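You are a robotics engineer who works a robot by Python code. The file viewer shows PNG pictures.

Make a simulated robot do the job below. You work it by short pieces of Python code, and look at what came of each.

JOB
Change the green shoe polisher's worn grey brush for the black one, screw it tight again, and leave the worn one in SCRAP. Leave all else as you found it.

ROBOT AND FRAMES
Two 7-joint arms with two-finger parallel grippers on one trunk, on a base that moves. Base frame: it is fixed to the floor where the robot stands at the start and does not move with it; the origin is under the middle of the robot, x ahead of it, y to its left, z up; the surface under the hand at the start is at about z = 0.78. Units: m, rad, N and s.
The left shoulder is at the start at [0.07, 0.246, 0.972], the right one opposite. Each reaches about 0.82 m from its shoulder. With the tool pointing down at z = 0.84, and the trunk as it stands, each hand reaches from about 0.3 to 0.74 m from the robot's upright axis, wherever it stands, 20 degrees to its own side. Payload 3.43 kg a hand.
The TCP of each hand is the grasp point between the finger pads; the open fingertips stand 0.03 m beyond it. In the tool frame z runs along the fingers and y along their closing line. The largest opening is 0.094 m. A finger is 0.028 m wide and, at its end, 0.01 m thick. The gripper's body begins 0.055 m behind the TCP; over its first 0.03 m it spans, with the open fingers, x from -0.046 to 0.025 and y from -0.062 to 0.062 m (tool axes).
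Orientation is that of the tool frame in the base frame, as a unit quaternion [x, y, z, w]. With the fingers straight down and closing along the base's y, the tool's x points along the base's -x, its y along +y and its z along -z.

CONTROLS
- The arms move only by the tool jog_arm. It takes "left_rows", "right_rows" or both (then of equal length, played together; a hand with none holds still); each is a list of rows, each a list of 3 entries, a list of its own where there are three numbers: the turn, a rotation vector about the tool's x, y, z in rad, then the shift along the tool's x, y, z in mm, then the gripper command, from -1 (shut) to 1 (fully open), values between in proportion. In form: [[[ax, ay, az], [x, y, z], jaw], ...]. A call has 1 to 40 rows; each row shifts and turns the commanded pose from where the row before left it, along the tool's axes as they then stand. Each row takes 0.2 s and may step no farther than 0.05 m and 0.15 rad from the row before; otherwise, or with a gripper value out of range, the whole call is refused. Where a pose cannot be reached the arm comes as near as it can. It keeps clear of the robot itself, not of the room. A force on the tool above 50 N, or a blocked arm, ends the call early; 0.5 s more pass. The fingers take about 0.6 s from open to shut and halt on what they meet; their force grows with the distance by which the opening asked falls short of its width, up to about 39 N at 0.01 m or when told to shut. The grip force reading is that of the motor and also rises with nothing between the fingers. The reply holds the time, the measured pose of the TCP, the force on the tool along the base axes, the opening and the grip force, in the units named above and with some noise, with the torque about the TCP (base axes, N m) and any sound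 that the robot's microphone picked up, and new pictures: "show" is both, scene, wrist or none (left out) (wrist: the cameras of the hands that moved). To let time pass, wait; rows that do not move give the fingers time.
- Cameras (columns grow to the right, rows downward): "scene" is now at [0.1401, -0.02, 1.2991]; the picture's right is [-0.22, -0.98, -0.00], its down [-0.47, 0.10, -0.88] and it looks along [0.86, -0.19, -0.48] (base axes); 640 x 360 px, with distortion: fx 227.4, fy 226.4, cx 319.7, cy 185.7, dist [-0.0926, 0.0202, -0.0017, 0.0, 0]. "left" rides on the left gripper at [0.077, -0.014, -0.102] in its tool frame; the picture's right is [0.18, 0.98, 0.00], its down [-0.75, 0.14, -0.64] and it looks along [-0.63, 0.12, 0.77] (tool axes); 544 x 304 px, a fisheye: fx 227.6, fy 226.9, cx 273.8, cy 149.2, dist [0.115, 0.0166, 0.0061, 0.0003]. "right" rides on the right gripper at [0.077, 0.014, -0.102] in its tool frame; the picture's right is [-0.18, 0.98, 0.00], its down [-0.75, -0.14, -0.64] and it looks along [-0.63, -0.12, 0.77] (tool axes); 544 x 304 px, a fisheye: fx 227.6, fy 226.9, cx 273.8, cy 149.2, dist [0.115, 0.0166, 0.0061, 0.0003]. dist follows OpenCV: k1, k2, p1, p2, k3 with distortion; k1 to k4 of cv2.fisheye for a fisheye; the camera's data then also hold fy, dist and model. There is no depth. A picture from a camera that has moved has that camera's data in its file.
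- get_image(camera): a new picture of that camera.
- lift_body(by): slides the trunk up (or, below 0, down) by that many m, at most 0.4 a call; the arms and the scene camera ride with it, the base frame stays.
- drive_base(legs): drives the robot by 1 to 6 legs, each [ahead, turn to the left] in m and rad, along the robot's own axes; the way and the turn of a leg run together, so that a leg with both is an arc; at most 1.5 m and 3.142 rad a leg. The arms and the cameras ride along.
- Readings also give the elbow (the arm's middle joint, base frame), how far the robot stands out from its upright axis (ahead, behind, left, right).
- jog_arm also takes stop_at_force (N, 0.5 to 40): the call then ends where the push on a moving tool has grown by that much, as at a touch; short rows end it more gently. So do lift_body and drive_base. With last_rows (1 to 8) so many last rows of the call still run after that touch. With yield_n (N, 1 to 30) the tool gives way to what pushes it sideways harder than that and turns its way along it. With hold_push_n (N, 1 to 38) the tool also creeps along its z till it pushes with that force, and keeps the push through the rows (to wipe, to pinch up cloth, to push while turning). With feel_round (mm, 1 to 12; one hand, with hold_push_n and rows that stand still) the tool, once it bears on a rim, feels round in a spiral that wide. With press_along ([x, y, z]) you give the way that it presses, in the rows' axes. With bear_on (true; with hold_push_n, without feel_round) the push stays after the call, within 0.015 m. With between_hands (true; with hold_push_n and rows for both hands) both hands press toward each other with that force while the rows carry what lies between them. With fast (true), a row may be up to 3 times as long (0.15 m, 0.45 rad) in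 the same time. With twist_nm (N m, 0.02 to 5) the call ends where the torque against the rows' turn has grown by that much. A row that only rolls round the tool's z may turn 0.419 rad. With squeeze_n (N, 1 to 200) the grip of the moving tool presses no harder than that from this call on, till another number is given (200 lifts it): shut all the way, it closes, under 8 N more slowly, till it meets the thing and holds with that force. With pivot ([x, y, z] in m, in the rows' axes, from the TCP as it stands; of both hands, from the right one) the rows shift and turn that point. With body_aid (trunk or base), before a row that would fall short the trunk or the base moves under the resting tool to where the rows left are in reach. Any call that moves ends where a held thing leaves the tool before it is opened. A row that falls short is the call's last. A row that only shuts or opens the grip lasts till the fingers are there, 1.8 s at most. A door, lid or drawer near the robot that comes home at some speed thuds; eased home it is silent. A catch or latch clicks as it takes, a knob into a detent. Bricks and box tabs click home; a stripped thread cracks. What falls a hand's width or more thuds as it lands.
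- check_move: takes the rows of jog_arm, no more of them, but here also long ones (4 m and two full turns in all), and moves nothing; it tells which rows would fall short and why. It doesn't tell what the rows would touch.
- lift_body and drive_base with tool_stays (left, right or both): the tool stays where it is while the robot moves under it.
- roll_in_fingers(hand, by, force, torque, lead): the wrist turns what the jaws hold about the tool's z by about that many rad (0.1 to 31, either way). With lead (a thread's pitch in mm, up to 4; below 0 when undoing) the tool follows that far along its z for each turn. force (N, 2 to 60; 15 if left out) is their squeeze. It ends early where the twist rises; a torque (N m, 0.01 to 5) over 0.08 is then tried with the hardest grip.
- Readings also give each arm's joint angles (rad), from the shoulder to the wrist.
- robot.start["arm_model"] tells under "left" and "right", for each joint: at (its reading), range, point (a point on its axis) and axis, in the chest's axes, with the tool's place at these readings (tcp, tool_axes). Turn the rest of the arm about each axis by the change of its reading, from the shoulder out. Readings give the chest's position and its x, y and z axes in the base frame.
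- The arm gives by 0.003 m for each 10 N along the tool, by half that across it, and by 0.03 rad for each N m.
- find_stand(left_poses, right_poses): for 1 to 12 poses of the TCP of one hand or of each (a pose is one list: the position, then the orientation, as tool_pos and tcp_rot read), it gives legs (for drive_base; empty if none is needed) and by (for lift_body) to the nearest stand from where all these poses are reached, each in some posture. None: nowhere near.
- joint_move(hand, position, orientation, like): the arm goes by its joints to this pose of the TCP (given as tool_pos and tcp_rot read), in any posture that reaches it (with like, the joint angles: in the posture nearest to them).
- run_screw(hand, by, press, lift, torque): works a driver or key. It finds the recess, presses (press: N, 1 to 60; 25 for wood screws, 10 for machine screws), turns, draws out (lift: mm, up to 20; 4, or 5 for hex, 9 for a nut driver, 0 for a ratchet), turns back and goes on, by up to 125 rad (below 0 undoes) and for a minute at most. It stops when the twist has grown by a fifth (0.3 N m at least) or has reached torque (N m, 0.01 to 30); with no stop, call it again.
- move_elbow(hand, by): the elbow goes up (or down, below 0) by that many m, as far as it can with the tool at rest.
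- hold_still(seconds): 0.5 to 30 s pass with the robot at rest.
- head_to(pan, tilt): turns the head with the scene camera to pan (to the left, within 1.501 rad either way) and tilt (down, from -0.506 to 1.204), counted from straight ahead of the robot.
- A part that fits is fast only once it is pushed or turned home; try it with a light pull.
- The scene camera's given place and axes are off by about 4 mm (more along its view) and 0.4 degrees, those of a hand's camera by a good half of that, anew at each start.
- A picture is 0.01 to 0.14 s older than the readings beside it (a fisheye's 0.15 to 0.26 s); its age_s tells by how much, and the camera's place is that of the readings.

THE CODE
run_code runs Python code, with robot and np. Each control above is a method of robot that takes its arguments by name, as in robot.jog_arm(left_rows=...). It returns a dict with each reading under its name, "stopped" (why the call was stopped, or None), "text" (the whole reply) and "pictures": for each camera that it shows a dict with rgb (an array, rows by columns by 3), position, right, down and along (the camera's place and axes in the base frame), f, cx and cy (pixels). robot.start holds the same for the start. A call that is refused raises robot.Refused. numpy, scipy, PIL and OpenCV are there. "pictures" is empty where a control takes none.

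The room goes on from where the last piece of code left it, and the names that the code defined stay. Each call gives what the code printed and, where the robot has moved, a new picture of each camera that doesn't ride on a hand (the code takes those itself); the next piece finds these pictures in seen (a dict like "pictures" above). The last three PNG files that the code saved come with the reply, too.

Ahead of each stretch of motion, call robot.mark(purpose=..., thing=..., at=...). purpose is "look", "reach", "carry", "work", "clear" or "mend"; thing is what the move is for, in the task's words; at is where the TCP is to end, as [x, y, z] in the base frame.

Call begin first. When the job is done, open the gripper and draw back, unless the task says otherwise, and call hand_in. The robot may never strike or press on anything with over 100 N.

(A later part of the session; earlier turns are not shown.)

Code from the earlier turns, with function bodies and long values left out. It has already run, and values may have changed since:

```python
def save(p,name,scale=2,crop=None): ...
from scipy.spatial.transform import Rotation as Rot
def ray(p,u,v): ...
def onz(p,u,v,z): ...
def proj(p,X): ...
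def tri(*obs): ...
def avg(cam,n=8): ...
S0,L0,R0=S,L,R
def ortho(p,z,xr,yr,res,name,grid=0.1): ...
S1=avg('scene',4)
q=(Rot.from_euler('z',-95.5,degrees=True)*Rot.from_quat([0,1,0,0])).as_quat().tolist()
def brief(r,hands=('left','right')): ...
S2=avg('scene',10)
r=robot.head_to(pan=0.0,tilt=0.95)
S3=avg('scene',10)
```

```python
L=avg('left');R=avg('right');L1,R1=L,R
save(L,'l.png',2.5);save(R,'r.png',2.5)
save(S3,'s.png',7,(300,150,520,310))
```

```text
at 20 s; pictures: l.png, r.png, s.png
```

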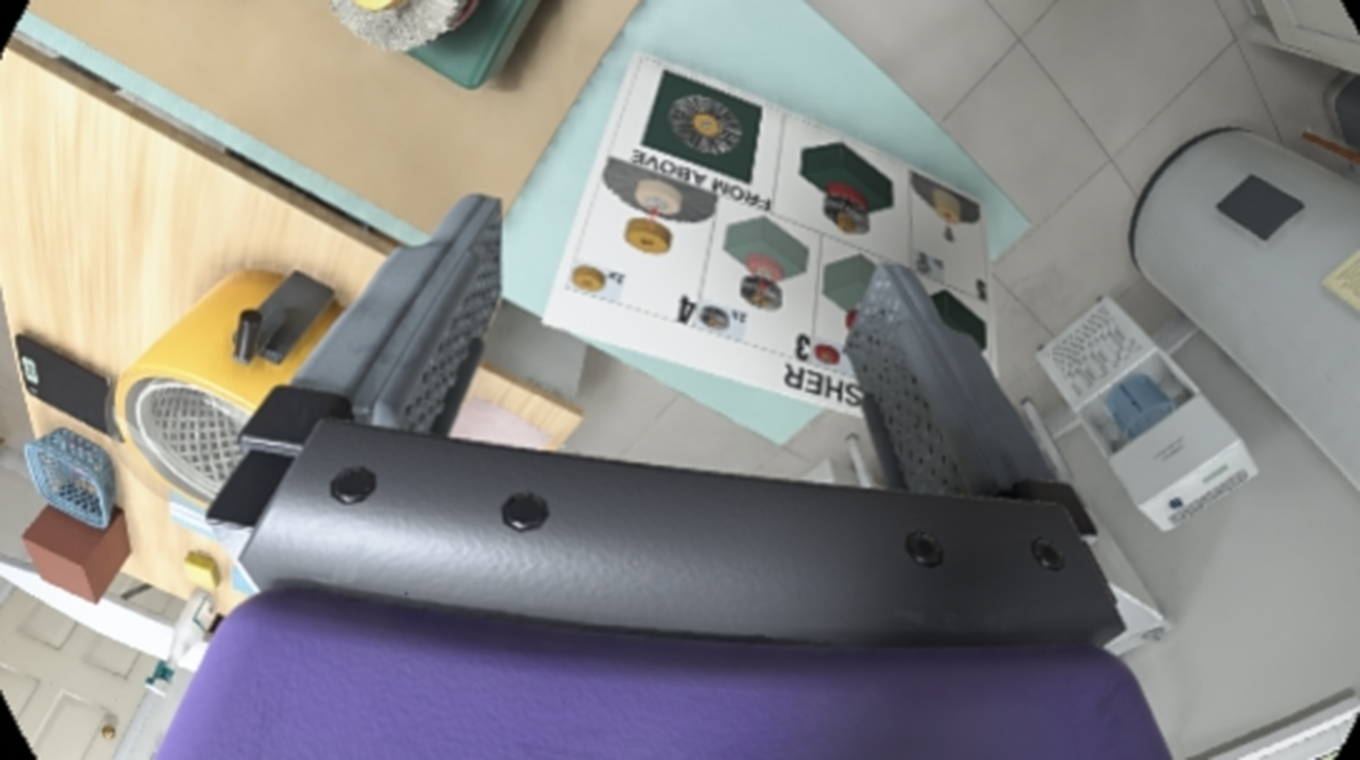

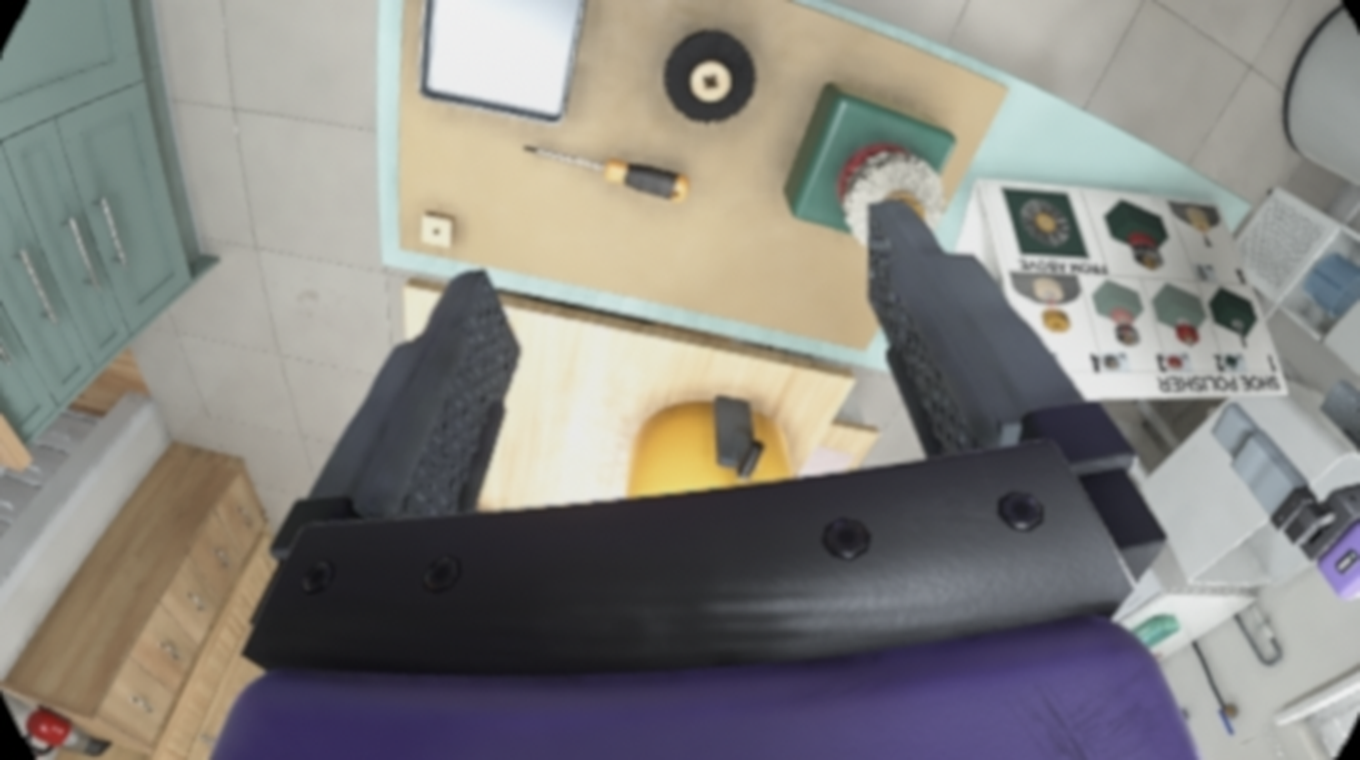

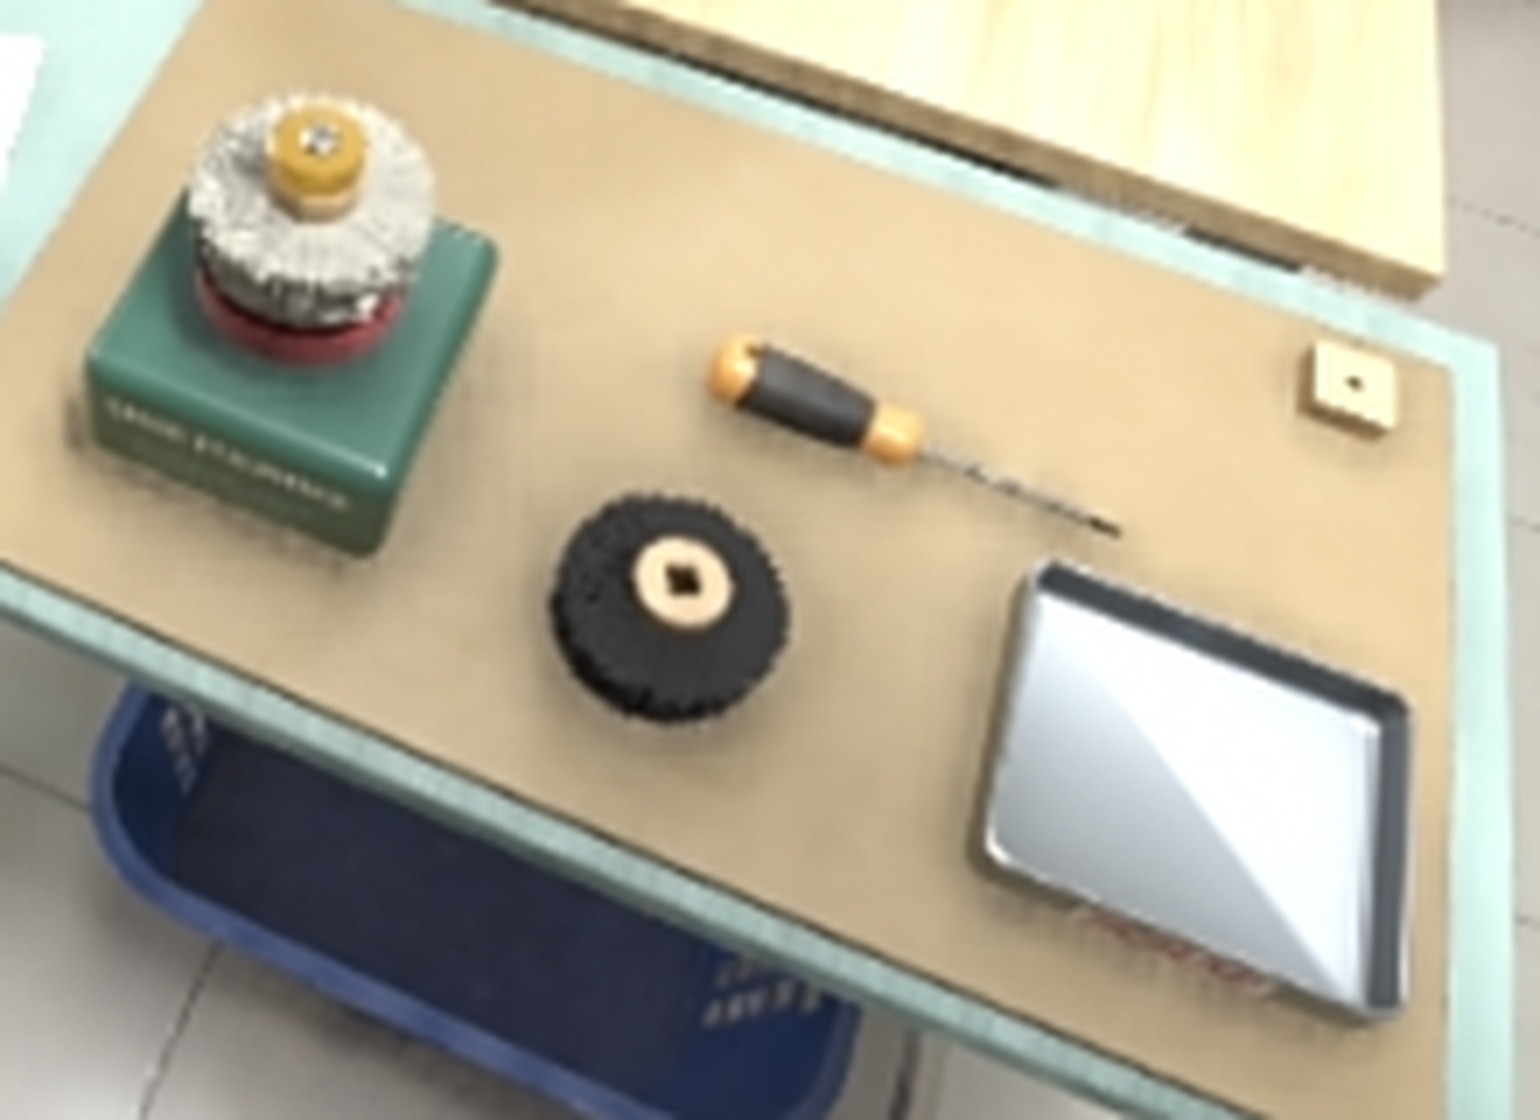

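```python
save(S3,'a.png',11,(178,92,305,197))
save(S3,'b.png',20,(320,155,370,205))
```

```text
at 20 s; pictures: a.png, b.png
```

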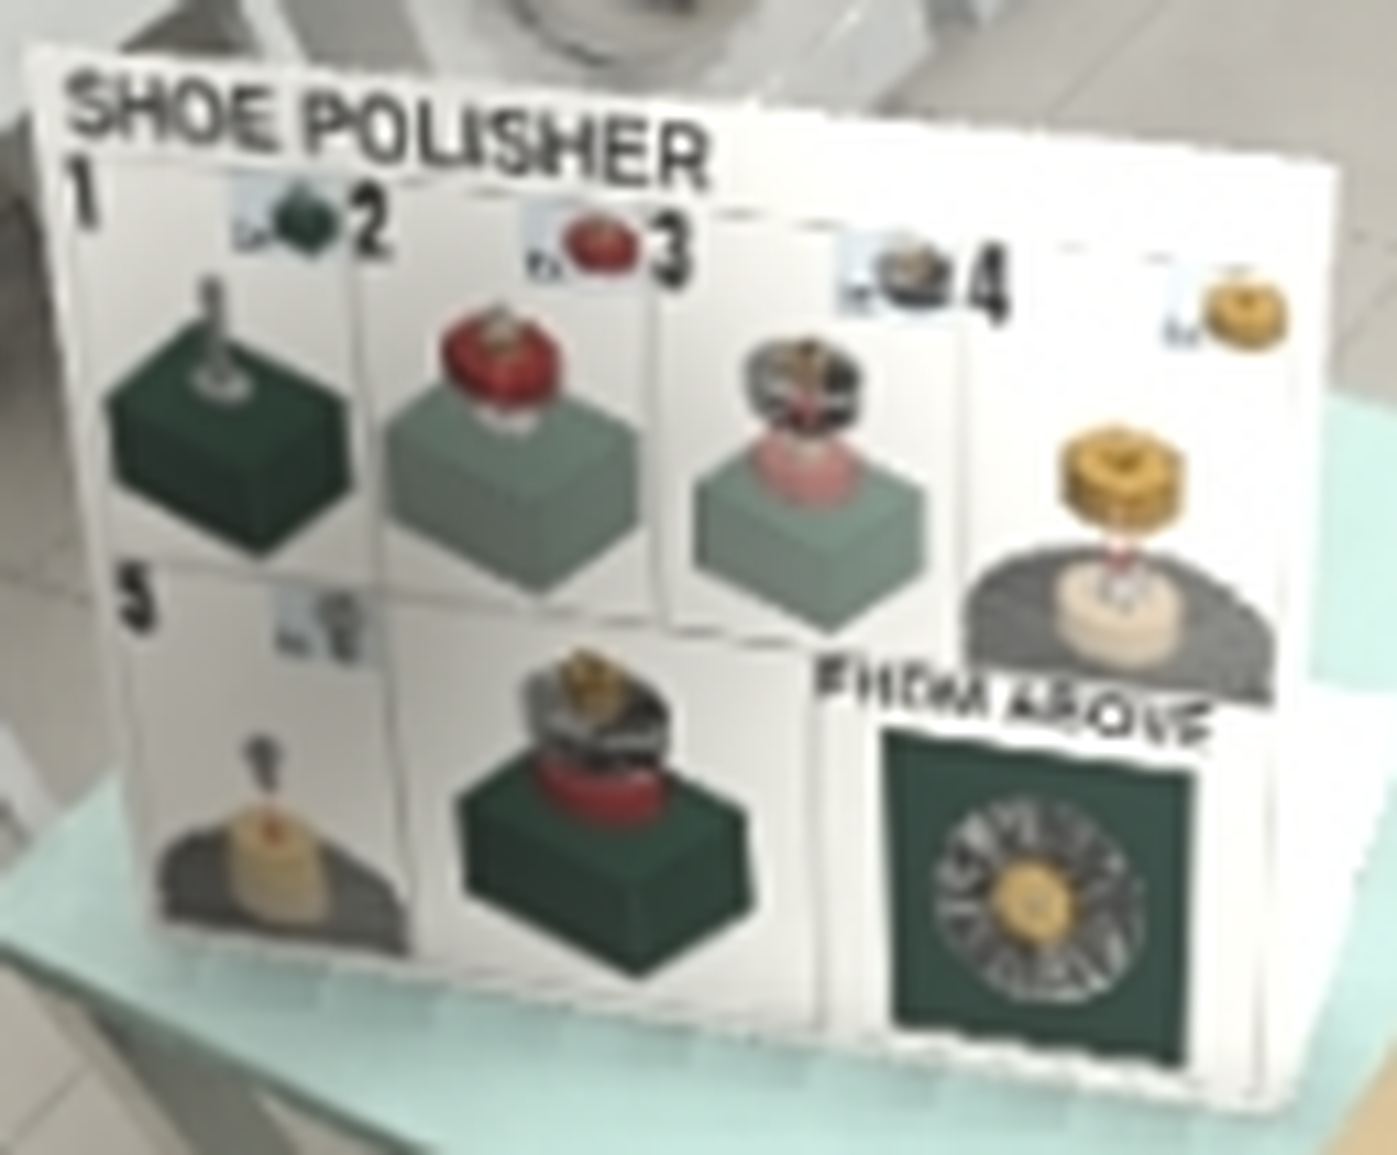

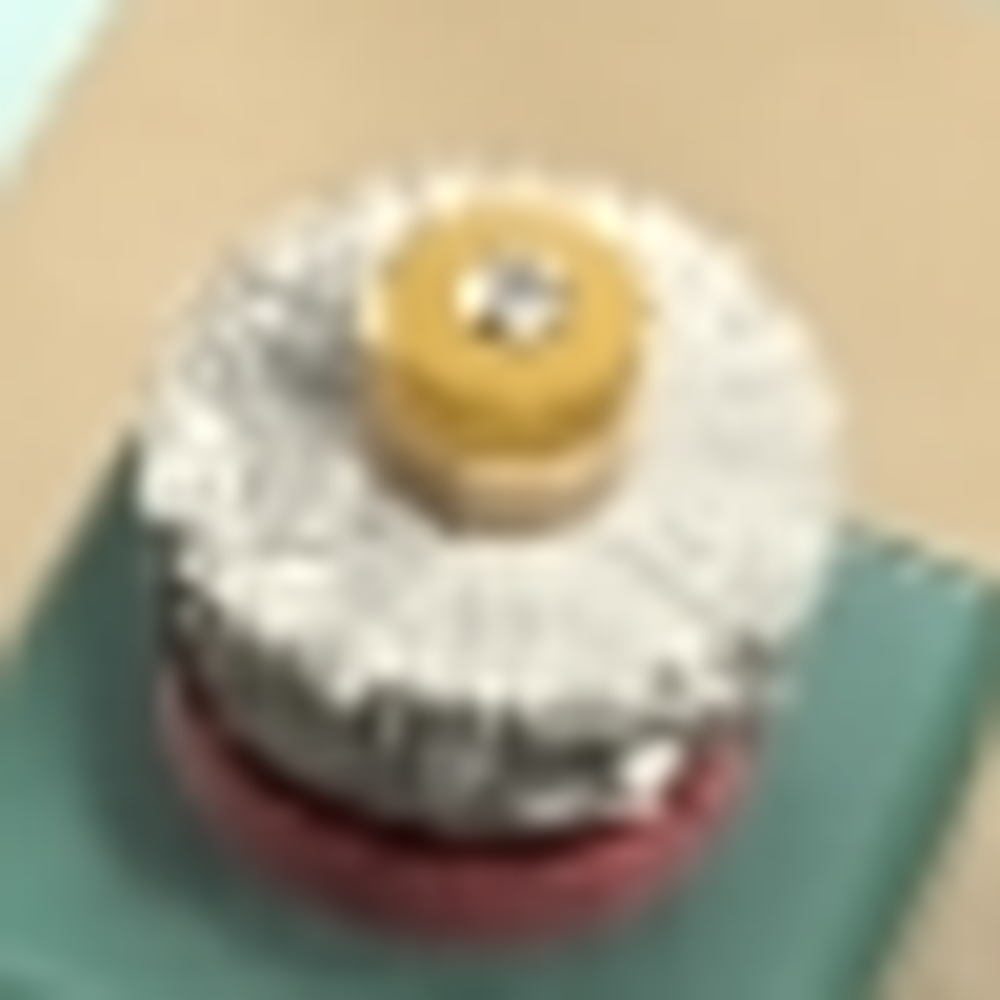

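```python
def cp(x,y,sc,ox=0,oy=0): return (ox+(x+0.5)/sc-0.5, oy+(y+0.5)/sc-0.5)
s3=lambda x,y:(S3,)+cp(x,y,7,300,150)
r1=lambda x,y:(R1,)+cp(x,y,2.5)
s0=lambda x,y:(S0,)+cp(x,y,4,240,100)
r0=lambda x,y:(R0,)+cp(x,y,5,210,20)
l0=lambda x,y:(L0,)+cp(x,y,5,50,0)
for n,a,b in [('block',[s3(1354,383),r1(436,231)],[s0(710,779),r0(172,243)]),
 ('tip',[s3(1122,532),r1(524,148)],[s0(459,687),r0(492,418)]),
 ('end',[s3(709,365),r1(690,189)],[s0(404,490),r0(487,757)]),
 ('neck',[s3(920,446),r1(606,168)],[s0(428,580),r0(491,594),l0(143,287)]),
 ('brush',[s3(683,580),r1(710,81)],[s0(245,487),r0(738,744),l0(440,606)])]:
    print(n,tri(*a)[0],tri(*b)[0],tri(*(a+b)))
print('screw',tri((S3,)+cp(515,295,20,320,155),(S0,)+cp(380,530,10,270,105),(S2,)+cp(812,253,10,420,210)))
print('mat corner',tri(s3(1452,372),r1(399,247),s0(826,876),r0(42,106)))
print('mat corner',tri((S3,)+cp(1261,797,2.5),s0(93,968),r0(1030,60)))
print('tray corner',tri(s3(1410,695),r1(420,95),s0(438,838),r0(603,162)))
print('tray corner',tri(s3(1043,562),r1(562,122),s0(388,627),r0(588,508)))
print('tray corner',tri(s3(985,862),s0(177,648),l0(605,222)))
ortho(S3,0.837,(0.68,0.80),(-0.15,-0.03),0.00015,'a.png',0.01)
ortho(S3,0.803,(0.50,0.78),(-0.28,-0.16),0.0003,'b.png',0.01)
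ortho(L0,0.803,(0.50,0.78),(-0.28,-0.16),0.0003,'c.png',0.01)
```

```text
block [ 0.4112 -0.3336  0.7926] [ 0.42   -0.3299  0.8037] (array([ 0.4181, -0.3273,  0.805 ]), [array([ 0.8, -0.4]), array([1.1, 0.7]), array([0.8, 1.5]), array([1.9, 0.3])])
tip [ 0.5307 -0.2043  0.7919] [ 0.5331 -0.2054  0.7956] (array([ 0.5323, -0.2041,  0.7954]), [array([ 0.5, -0.1]), array([0.7, 0.8]), array([0.1, 1. ]), array([1. , 0.3])])
end [ 0.7382 -0.2225  0.8035] [ 0.7515 -0.2305  0.8005] (array([ 0.7398, -0.2251,  0.8075]), [array([ 0.2, -1. ]), array([0.6, 1.7]), array([-0.5,  0.3]), array([ 1.6, -1.6])])
neck [ 0.6334 -0.212   0.8027] [ 0.6336 -0.2166  0.8032] (array([ 0.6334, -0.2149,  0.8025]), [array([ 0.3, -0.4]), array([0.2, 1.2]), array([0.2, 0.2]), array([0.9, 0.8]), array([ 2.1, -1.4])])
brush [ 0.7367 -0.0847  0.8364] [ 0.737  -0.09    0.8373] (array([ 0.737 , -0.088 ,  0.8364]), [array([ 0.7, -0.1]), array([0.7, 2.1]), array([-0.1,  0.2]), array([0.9, 0.7]), array([ 2.2, -1.5])])
screw (array([ 0.9325, -0.1483,  0.9819]), [array([ 0.2, -0.1]), array([ 0. , -0.1]), array([-0.5, -0. ])])
mat corner (array([ 0.353 , -0.3688,  0.7873]), [array([ 0.7, -0.4]), array([1. , 0.6]), array([1. , 1.4]), array([2. , 0.1])])
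mat corner (array([0.3987, 0.0462, 0.7872]), [array([0.8, 0.4]), array([-0.2,  1.7]), array([-0.6,  2.1])])
tray corner (array([ 0.4133, -0.1478,  0.8171]), [array([0.9, 0.4]), array([1. , 1.7]), array([0.2, 2.4]), array([1.7, 1.7])])
tray corner (array([ 0.5786, -0.1633,  0.8145]), [array([ 0. , -0.3]), array([0.2, 1.8]), array([-0.8,  1.3]), array([1.2, 0.3])])
tray corner (array([ 0.5944, -0.0193,  0.8152]), [array([ 0.5, -1.4]), array([ 0.2, -0. ]), array([3. , 0.3])])
at 20 s; pictures: a.png, b.png, c.png
```

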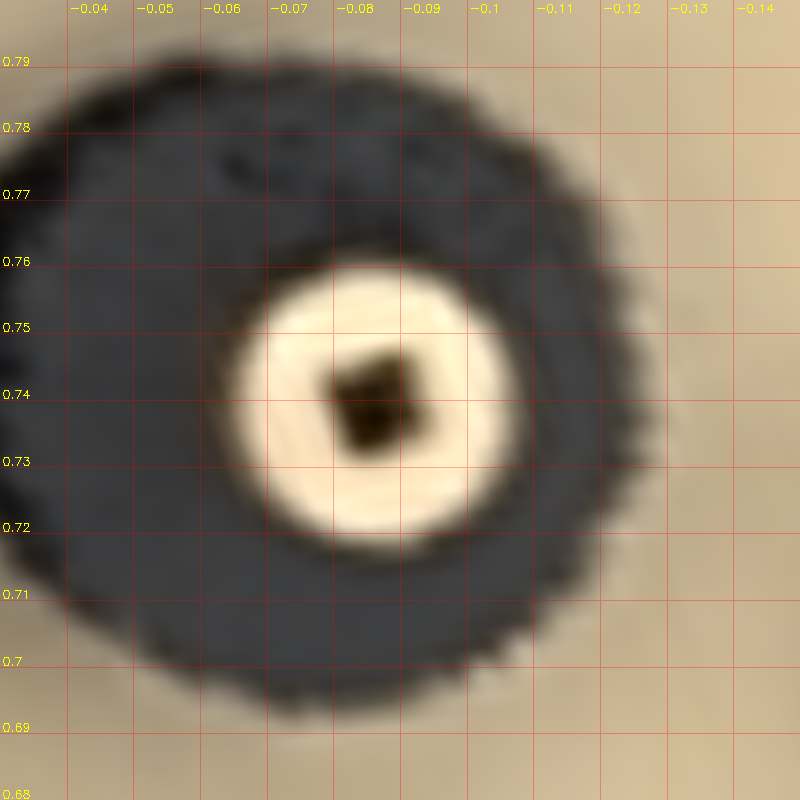

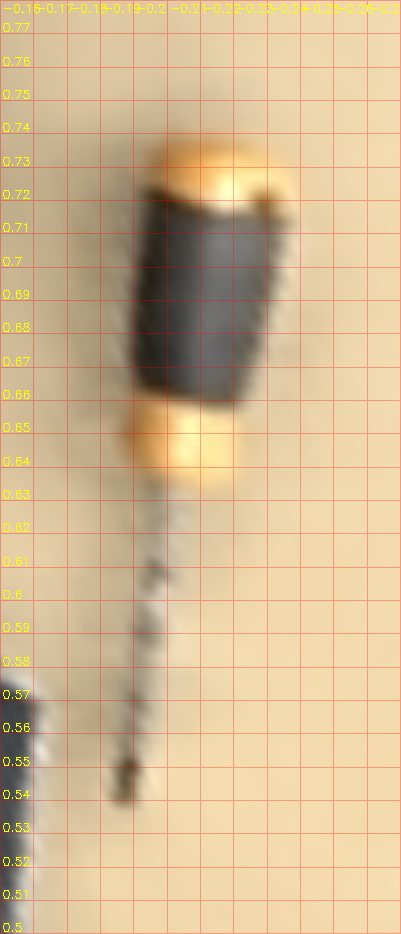

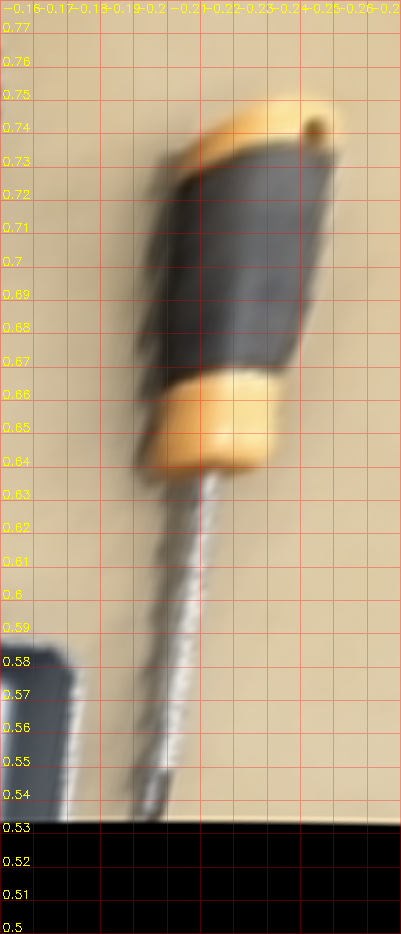

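```python
from scipy.spatial.transform import Slerp
from scipy.ndimage import gaussian_filter1d
def state(n=4):
    rs=[robot.get_image(camera='scene') for i in range(n)]
    return rs
rr=robot.get_image(camera='scene');print(rr.keys())
def unit(v): v=np.array(v,float);return v/np.linalg.norm(v)
def frame(x,z):
    z=unit(z);x=np.array(x,float);x=unit(x-z*(x@z));return Rot.from_matrix(np.stack([x,np.cross(z,x),z],1))
def down(deg): return frame([np.cos(np.radians(deg)),np.sin(np.radians(deg)),0],[0,0,-1])
def pose(r,h): return np.array(r[h+'_tool_pos'],float),Rot.from_quat(r[h+'_tcp_rot'])
def jaw(w): return float(np.clip(w/0.094*2-1,-1,1))
def mix(a,b,t): return (a[0]+(b[0]-a[0])*t, a[1]*Rot.from_rotvec((a[1].inv()*b[1]).as_rotvec()*t), a[2]+(b[2]-a[2])*t)
def dense(W,blend=0.05):
    out=[W[0]];cur=W[0]
    def ln(a,b): return max(np.linalg.norm(a[0]-b[0]),0.3*(a[1].inv()*b[1]).magnitude(),1e-6)
    for i in range(1,len(W)):
        if i==len(W)-1:
            out+=[mix(cur,W[i],t) for t in np.linspace(0,1,41)[1:]]
        else:
            a=mix(W[i],W[i-1],min(0.5,blend/ln(W[i],W[i-1])));b=mix(W[i],W[i+1],min(0.5,blend/ln(W[i],W[i+1])))
            out+=[mix(cur,a,t) for t in np.linspace(0,1,41)[1:]]
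            out+=[mix(mix(a,W[i],t),mix(W[i],b,t),t) for t in np.linspace(0,1,41)[1:]]
            cur=b
    return out
def cost(D,v,w):
    return np.r_[0,np.cumsum([max(np.linalg.norm(a[0]-b[0])/v,(a[1].inv()*b[1]).magnitude()/w,1e-9) for a,b in zip(D,D[1:])])]
def nrows(W,v=0.04,w=0.13,blend=0.05): return int(np.ceil(cost(dense(W,blend),v,w)[-1]))+2
def mkrows(W,v=0.04,w=0.13,blend=0.05,n=None):
    D=dense(W,blend);c=cost(D,v,w)
    n=n or int(np.ceil(c[-1]))+2
    sp=np.array([min(1,(i+1)/3,(n-i)/3) for i in range(n)]);s=np.cumsum(sp)/sp.sum()*c[-1]
    rows=[];prev=D[0]
    for si in s:
        f=np.interp(si,c,np.arange(len(c)));i=min(int(f),len(D)-2);p=mix(D[i],D[i+1],f-i)
        rows.append([(prev[1].inv()*p[1]).as_rotvec().tolist(),(prev[1].inv().apply(p[0]-prev[0])*1000).tolist(),float(np.clip(p[2],-1,1))]);prev=p
    return rows
J={'left':1.0,'right':1.0}
def wps(h,W):
    p,Q=pose(r,h);out=[(p,Q,J[h])]
    for x in W:
        out.append((np.array(x[0],float),x[1] if len(x)>1 and x[1] is not None else out[-1][1],x[2] if len(x)>2 else out[-1][2]))
    return out
def go(left=None,right=None,v=0.04,w=0.13,blend=0.05,still=0,**kw):
    global r
    Ws={h:wps(h,W) for h,W in(('left',left),('right',right)) if W}
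    n=max(nrows(W,v,w,blend) for W in Ws.values())
    a={h+'_rows':mkrows(W,v,w,blend,n)+[[[0,0,0],[0,0,0],W[-1][2]]]*still for h,W in Ws.items()}
    r=robot.jog_arm(**a,**kw)
    for h,W in Ws.items():
        J[h]=W[-1][2];p,Q=pose(r,h);print(h,'err mm',(p-W[-1][0])*1000,'deg',np.degrees((Q*W[-1][1].inv()).as_rotvec()),'rows',n)
    brief(r,tuple(Ws));return r
def chk(left=None,right=None):
    a={}
    for h,W in(('left',left),('right',right)):
        if W:
            W=wps(h,W);a[h+'_rows']=[[(p[1].inv()*q[1]).as_rotvec().tolist(),(p[1].inv().apply(q[0]-p[0])*1000).tolist(),q[2]] for p,q in zip(W,W[1:])]
    print(robot.check_move(**a)['text'])
d=unit([-0.995,0.092,0]);aD=np.degrees(np.arctan2(d[1],d[0]))
G=np.array([0.649,-0.214,0.82])
P=np.array([0.9325,-0.148,0.982])
def handover(phi,H):
    ax=d*np.cos(phi)+np.array([0,0,-1])*np.sin(phi);zr=-d*np.sin(phi)+np.array([0,0,-1])*np.cos(phi)
    QR=frame(ax,zr);QL=frame([d[1],-d[0],0],ax)
    return QR,QL,H+zr*0.016-ax*0.055,ax,zr
H=np.array([0.78,-0.12,1.13])
QR,QL,HL,ax,zr=handover(np.radians(45),H)
chk(right=[(G+[0,0,0.1],down(aD)),(G,),(G+[0,0,0.1],),(H,QR),(H,),(H-zr*0.07,),(H-zr*0.07,)],
    left=[(pose(r,'left')[0],)]*3+[(HL-ax*0.1,QL),(HL,),(HL,),(P+[0,0,0.18],down(85))])
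```

```text
dict_keys(['stopped', 'text', 'taken', 'pictures'])
every row is in reach
at 20 s; pictures: scene
```

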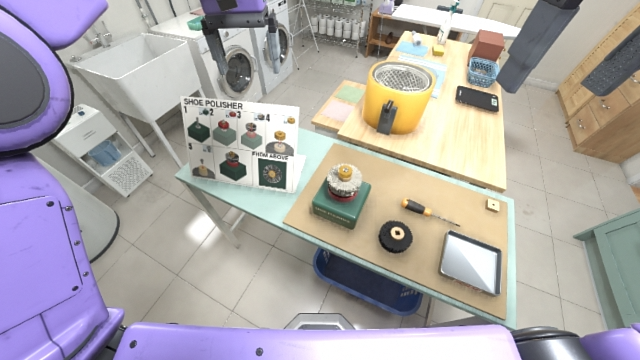

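```python
robot.mark(purpose='reach',thing='screwdriver',at=G.tolist())
go(right=[(G+[0,0,0.14],down(aD),jaw(0.06)),(G+[0,0,0.055],)])
R=R2=avg('right');S=S4=avg('scene')
save(R,'r.png',2.5)
ortho(R,0.802,(0.50,0.78),(-0.28,-0.15),0.0003,'c.png',0.01)
```

```text
right err mm [-0.7 -1.1  3.1] deg [ 0.1197  0.1092 -0.1045] rows 16
t 23.3 stopped: None base [0.8172, 0.3673, -1.221] chest [0.8195, 0.3679, 1.1709]
right [0.6483, -0.2151, 0.8781] [0.047, 0.999, 0.001, -0.001] F [-0.1, -0.8, 0.2] T [-0.02, 0.0, 0.02] w 0.0589 g 0.0 q [1.51, 1.204, 1.353, 1.754, -1.189, -1.555, -0.106]
   right joints allow a turn about the tool's z of : [3.142, -2.793]
at 23 s; pictures: scene, r.png, c.png
```

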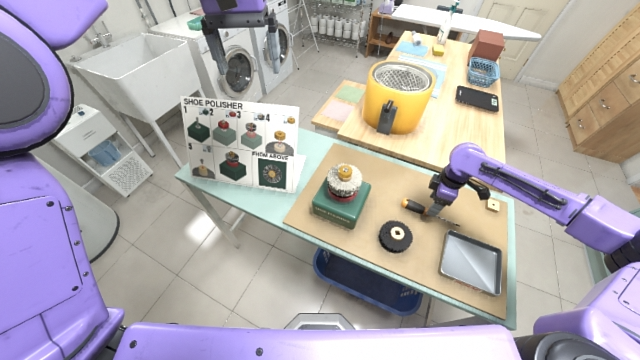

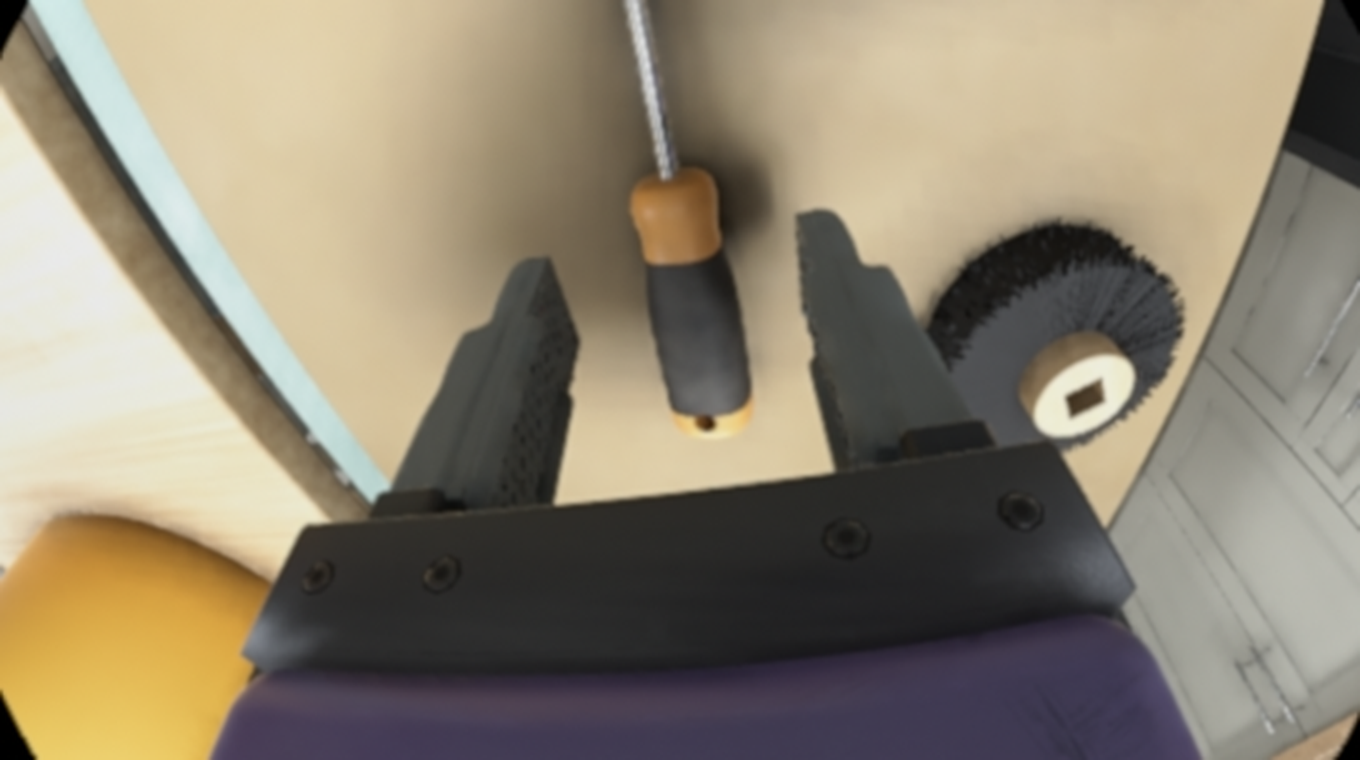

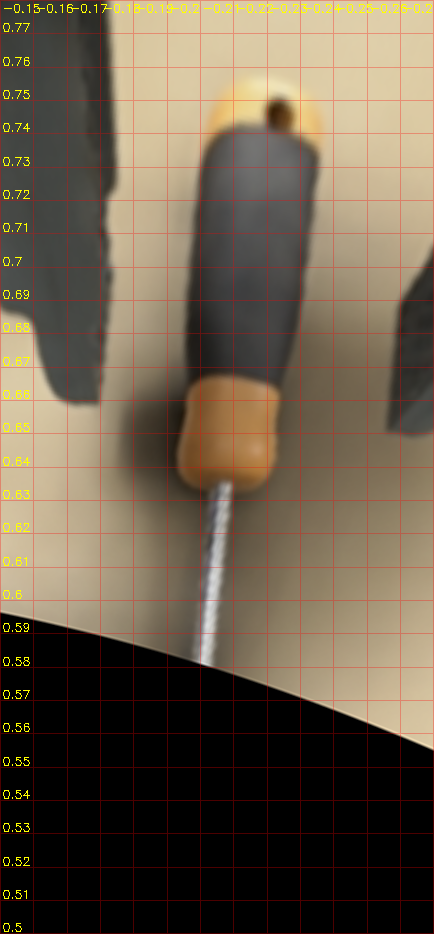

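```python
r2=lambda x,y:(R2,)+cp(x,y,2.5)
print('brush',tri(r2(1085,397),r1(710,81)),tri(r2(1085,397),s3(683,580)))
print('neck',tri(r2(667,177),r1(606,168)),tri(r2(667,177),s3(920,446)),tri(r2(667,177),l0(143,287)))
print('hole',tri(r2(706,422),s3(757,349)),tri(r2(706,422),l0(144,517)))
ortho(R2,0.837,(0.70,0.78),(-0.125,-0.045),0.0001,'a.png',0.01)
save(S4,'s.png',10,(390,165,490,250))
print(proj(S4,pose(r,'right')[0]+pose(r,'right')[1].apply([[0,0.034,0.03],[0,-0.034,0.03]])))
```

```text
brush (array([ 0.7356, -0.084 ,  0.8394]), [array([ 1.8, -2. ]), array([0.5, 0.8])]) (array([ 0.7391, -0.0852,  0.8386]), [array([-0.4,  0.5]), array([0.1, 0.2])])
neck (array([ 0.6336, -0.2148,  0.8006]), [array([ 2.6, -2.8]), array([0.4, 1. ])]) (array([ 0.6343, -0.2163,  0.8003]), [array([ 1.1, -1.7]), array([-0.2, -0.4])]) (array([ 0.634 , -0.2166,  0.8069]), [array([0.4, 0.9]), array([-0.1, -0.4])])
hole (array([ 0.7225, -0.227 ,  0.8244]), [array([ 0.9, -1. ]), array([-0. , -0.4])]) (array([ 0.7223, -0.228 ,  0.8274]), [array([-0. ,  1.3]), array([ 0.2, -0.6])])
[[430.5725 213.0017]
 [434.052  196.5594]]
at 23 s; pictures: a.png, s.png
```

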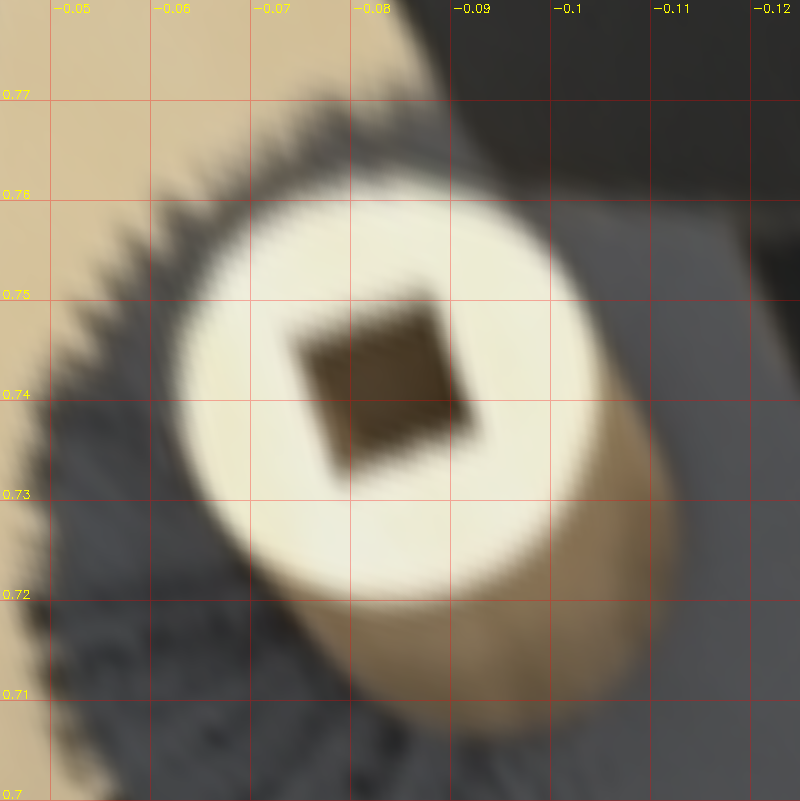

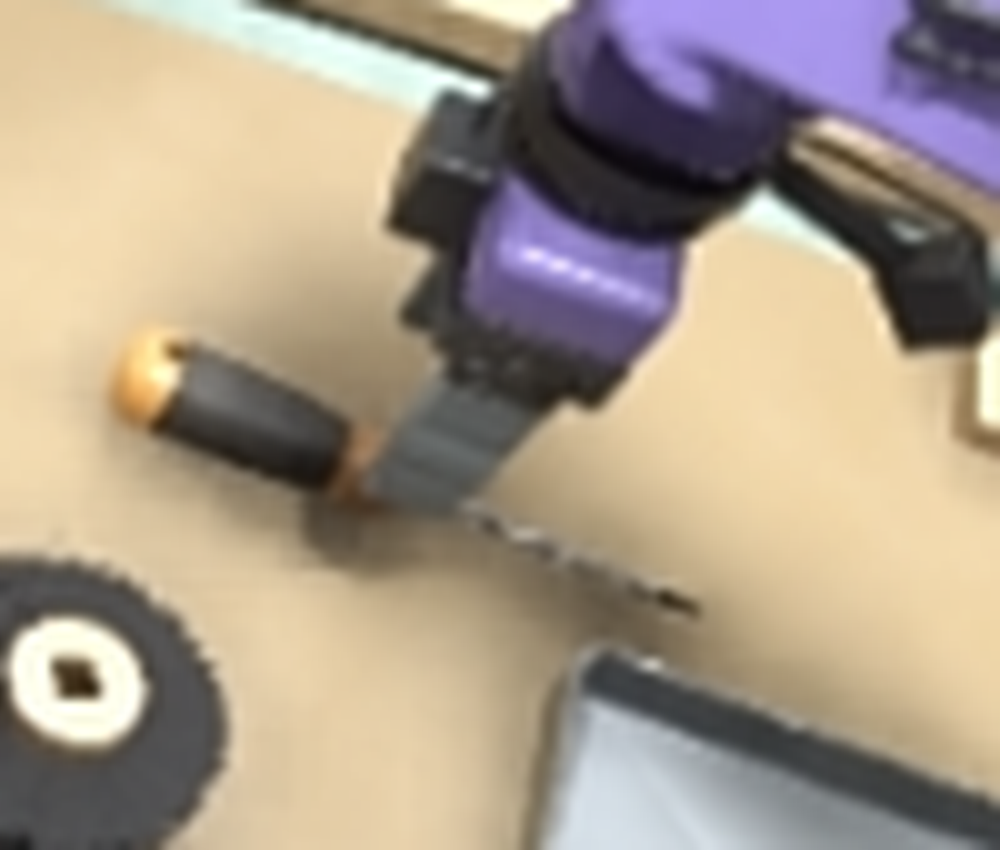

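```python
aD=173.8;d=np.array([np.cos(np.radians(aD)),np.sin(np.radians(aD)),0])
G=np.array([0.654,-0.2168,0.8225])
robot.mark(purpose='reach',thing='screwdriver',at=G.tolist())
go(right=[(G,down(aD),jaw(0.052))],v=0.015)
def grip(h,j,n=1,**kw):
    global r
    r=robot.jog_arm(**{h+'_rows':[[[0,0,0],[0,0,0],j]]*n},**kw);J[h]=j;brief(r,(h,));return r
grip('right',-1,3)
Gpick=pose(r,'right')
R=R3=avg('right')
save(R,'r.png',2.5)
```

```text
right err mm [-0.4  0.6 -0.5] deg [-0.235  -0.102   0.3551] rows 6
t 24.9 stopped: None base [0.8172, 0.3673, -1.221] chest [0.8196, 0.3683, 1.1698]
right [0.6536, -0.2162, 0.822] [0.051, 0.999, -0.002, 0.001] F [-0.7, -0.8, 3.7] T [0.1, 0.02, 0.01] w 0.0529 g 0.1 q [1.395, 1.136, 1.344, 1.672, -1.293, -1.408, -0.143]
   right joints allow a turn about the tool's z of : [3.142, -2.793]
t 25.9 stopped: None base [0.8172, 0.3673, -1.221] chest [0.8196, 0.3685, 1.1697]
right [0.6547, -0.2152, 0.8217] [0.051, 0.999, 0.0, -0.002] F [0.2, 2.8, 3.0] T [0.11, 0.03, 0.0] w 0.0269 g 38.9 q [1.395, 1.134, 1.342, 1.67, -1.286, -1.415, -0.145]
   left_mean force : [0.1, 0.21, 0.11]
   right_mean force : [-0.21, 1.36, 3.31]
   right joints allow a turn about the tool's z of : [3.142, -2.793]
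at 26 s; pictures: scene, r.png
```

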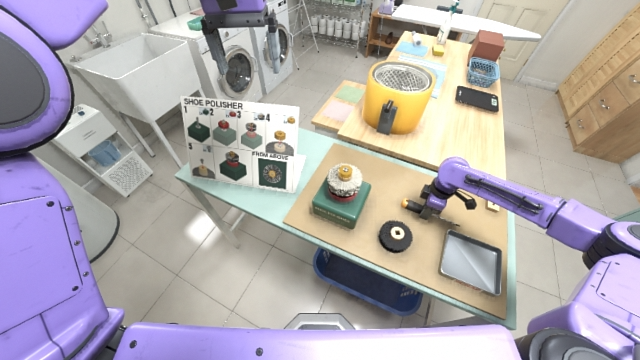

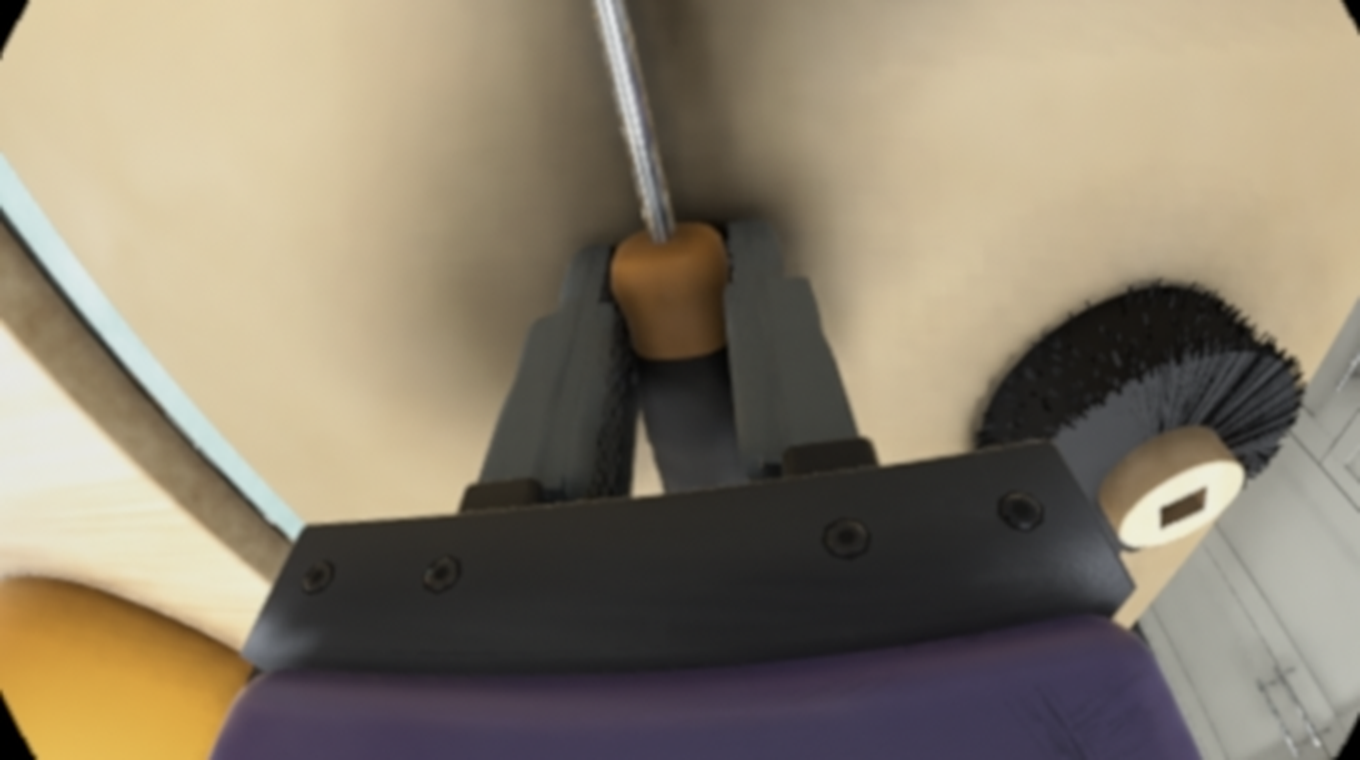

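```python
H=np.array([0.78,-0.12,1.13])
QR,QL,HL,ax,zr=handover(np.radians(45),H)
robot.mark(purpose='carry',thing='screwdriver, to the left hand',at=H.tolist())
go(right=[(Gpick[0]+[0,0,0.11],),(H,QR)],left=[(HL-ax*0.095,QL,jaw(0.062))],still=1)
R=R4=avg('right');L=L4=avg('left');S=S5=avg('scene');rH=r
save(R,'r.png',2.5);save(L,'l.png',2.5);save(S,'s.png',7,(290,40,490,190))
```

```text
left err mm [-1.0932 -2.5231  0.3477] deg [-0.1564 -0.3637 -0.0631] rows 11
right err mm [-2.1 -0.5  0. ] deg [-0.0446 -0.7316 -0.3788] rows 11
t 28.8 stopped: None base [0.8172, 0.3673, -1.221] chest [0.8171, 0.3677, 1.1715]
left [0.8956, -0.1352, 1.2251] [0.689, 0.617, -0.254, -0.282] F [0.2, 0.2, 0.1] T [-0.01, 0.0, -0.02] w 0.0629 g 0.0 q [2.398, -0.058, 0.716, 1.052, 0.843, -1.634, 0.545]
right [0.7779, -0.1205, 1.13] [0.053, 0.92, -0.022, 0.388] F [0.4, 0.5, -0.6] T [-0.02, 0.0, 0.01] w 0.0269 g 38.2 q [1.827, 1.464, 1.599, 2.204, -0.759, -1.216, -0.058]
   left joints allow a turn about the tool's z of : [4.538, -2.443]
   right joints allow a turn about the tool's z of : [2.967, -2.967]
at 29 s; pictures: scene, r.png, l.png, s.png
```

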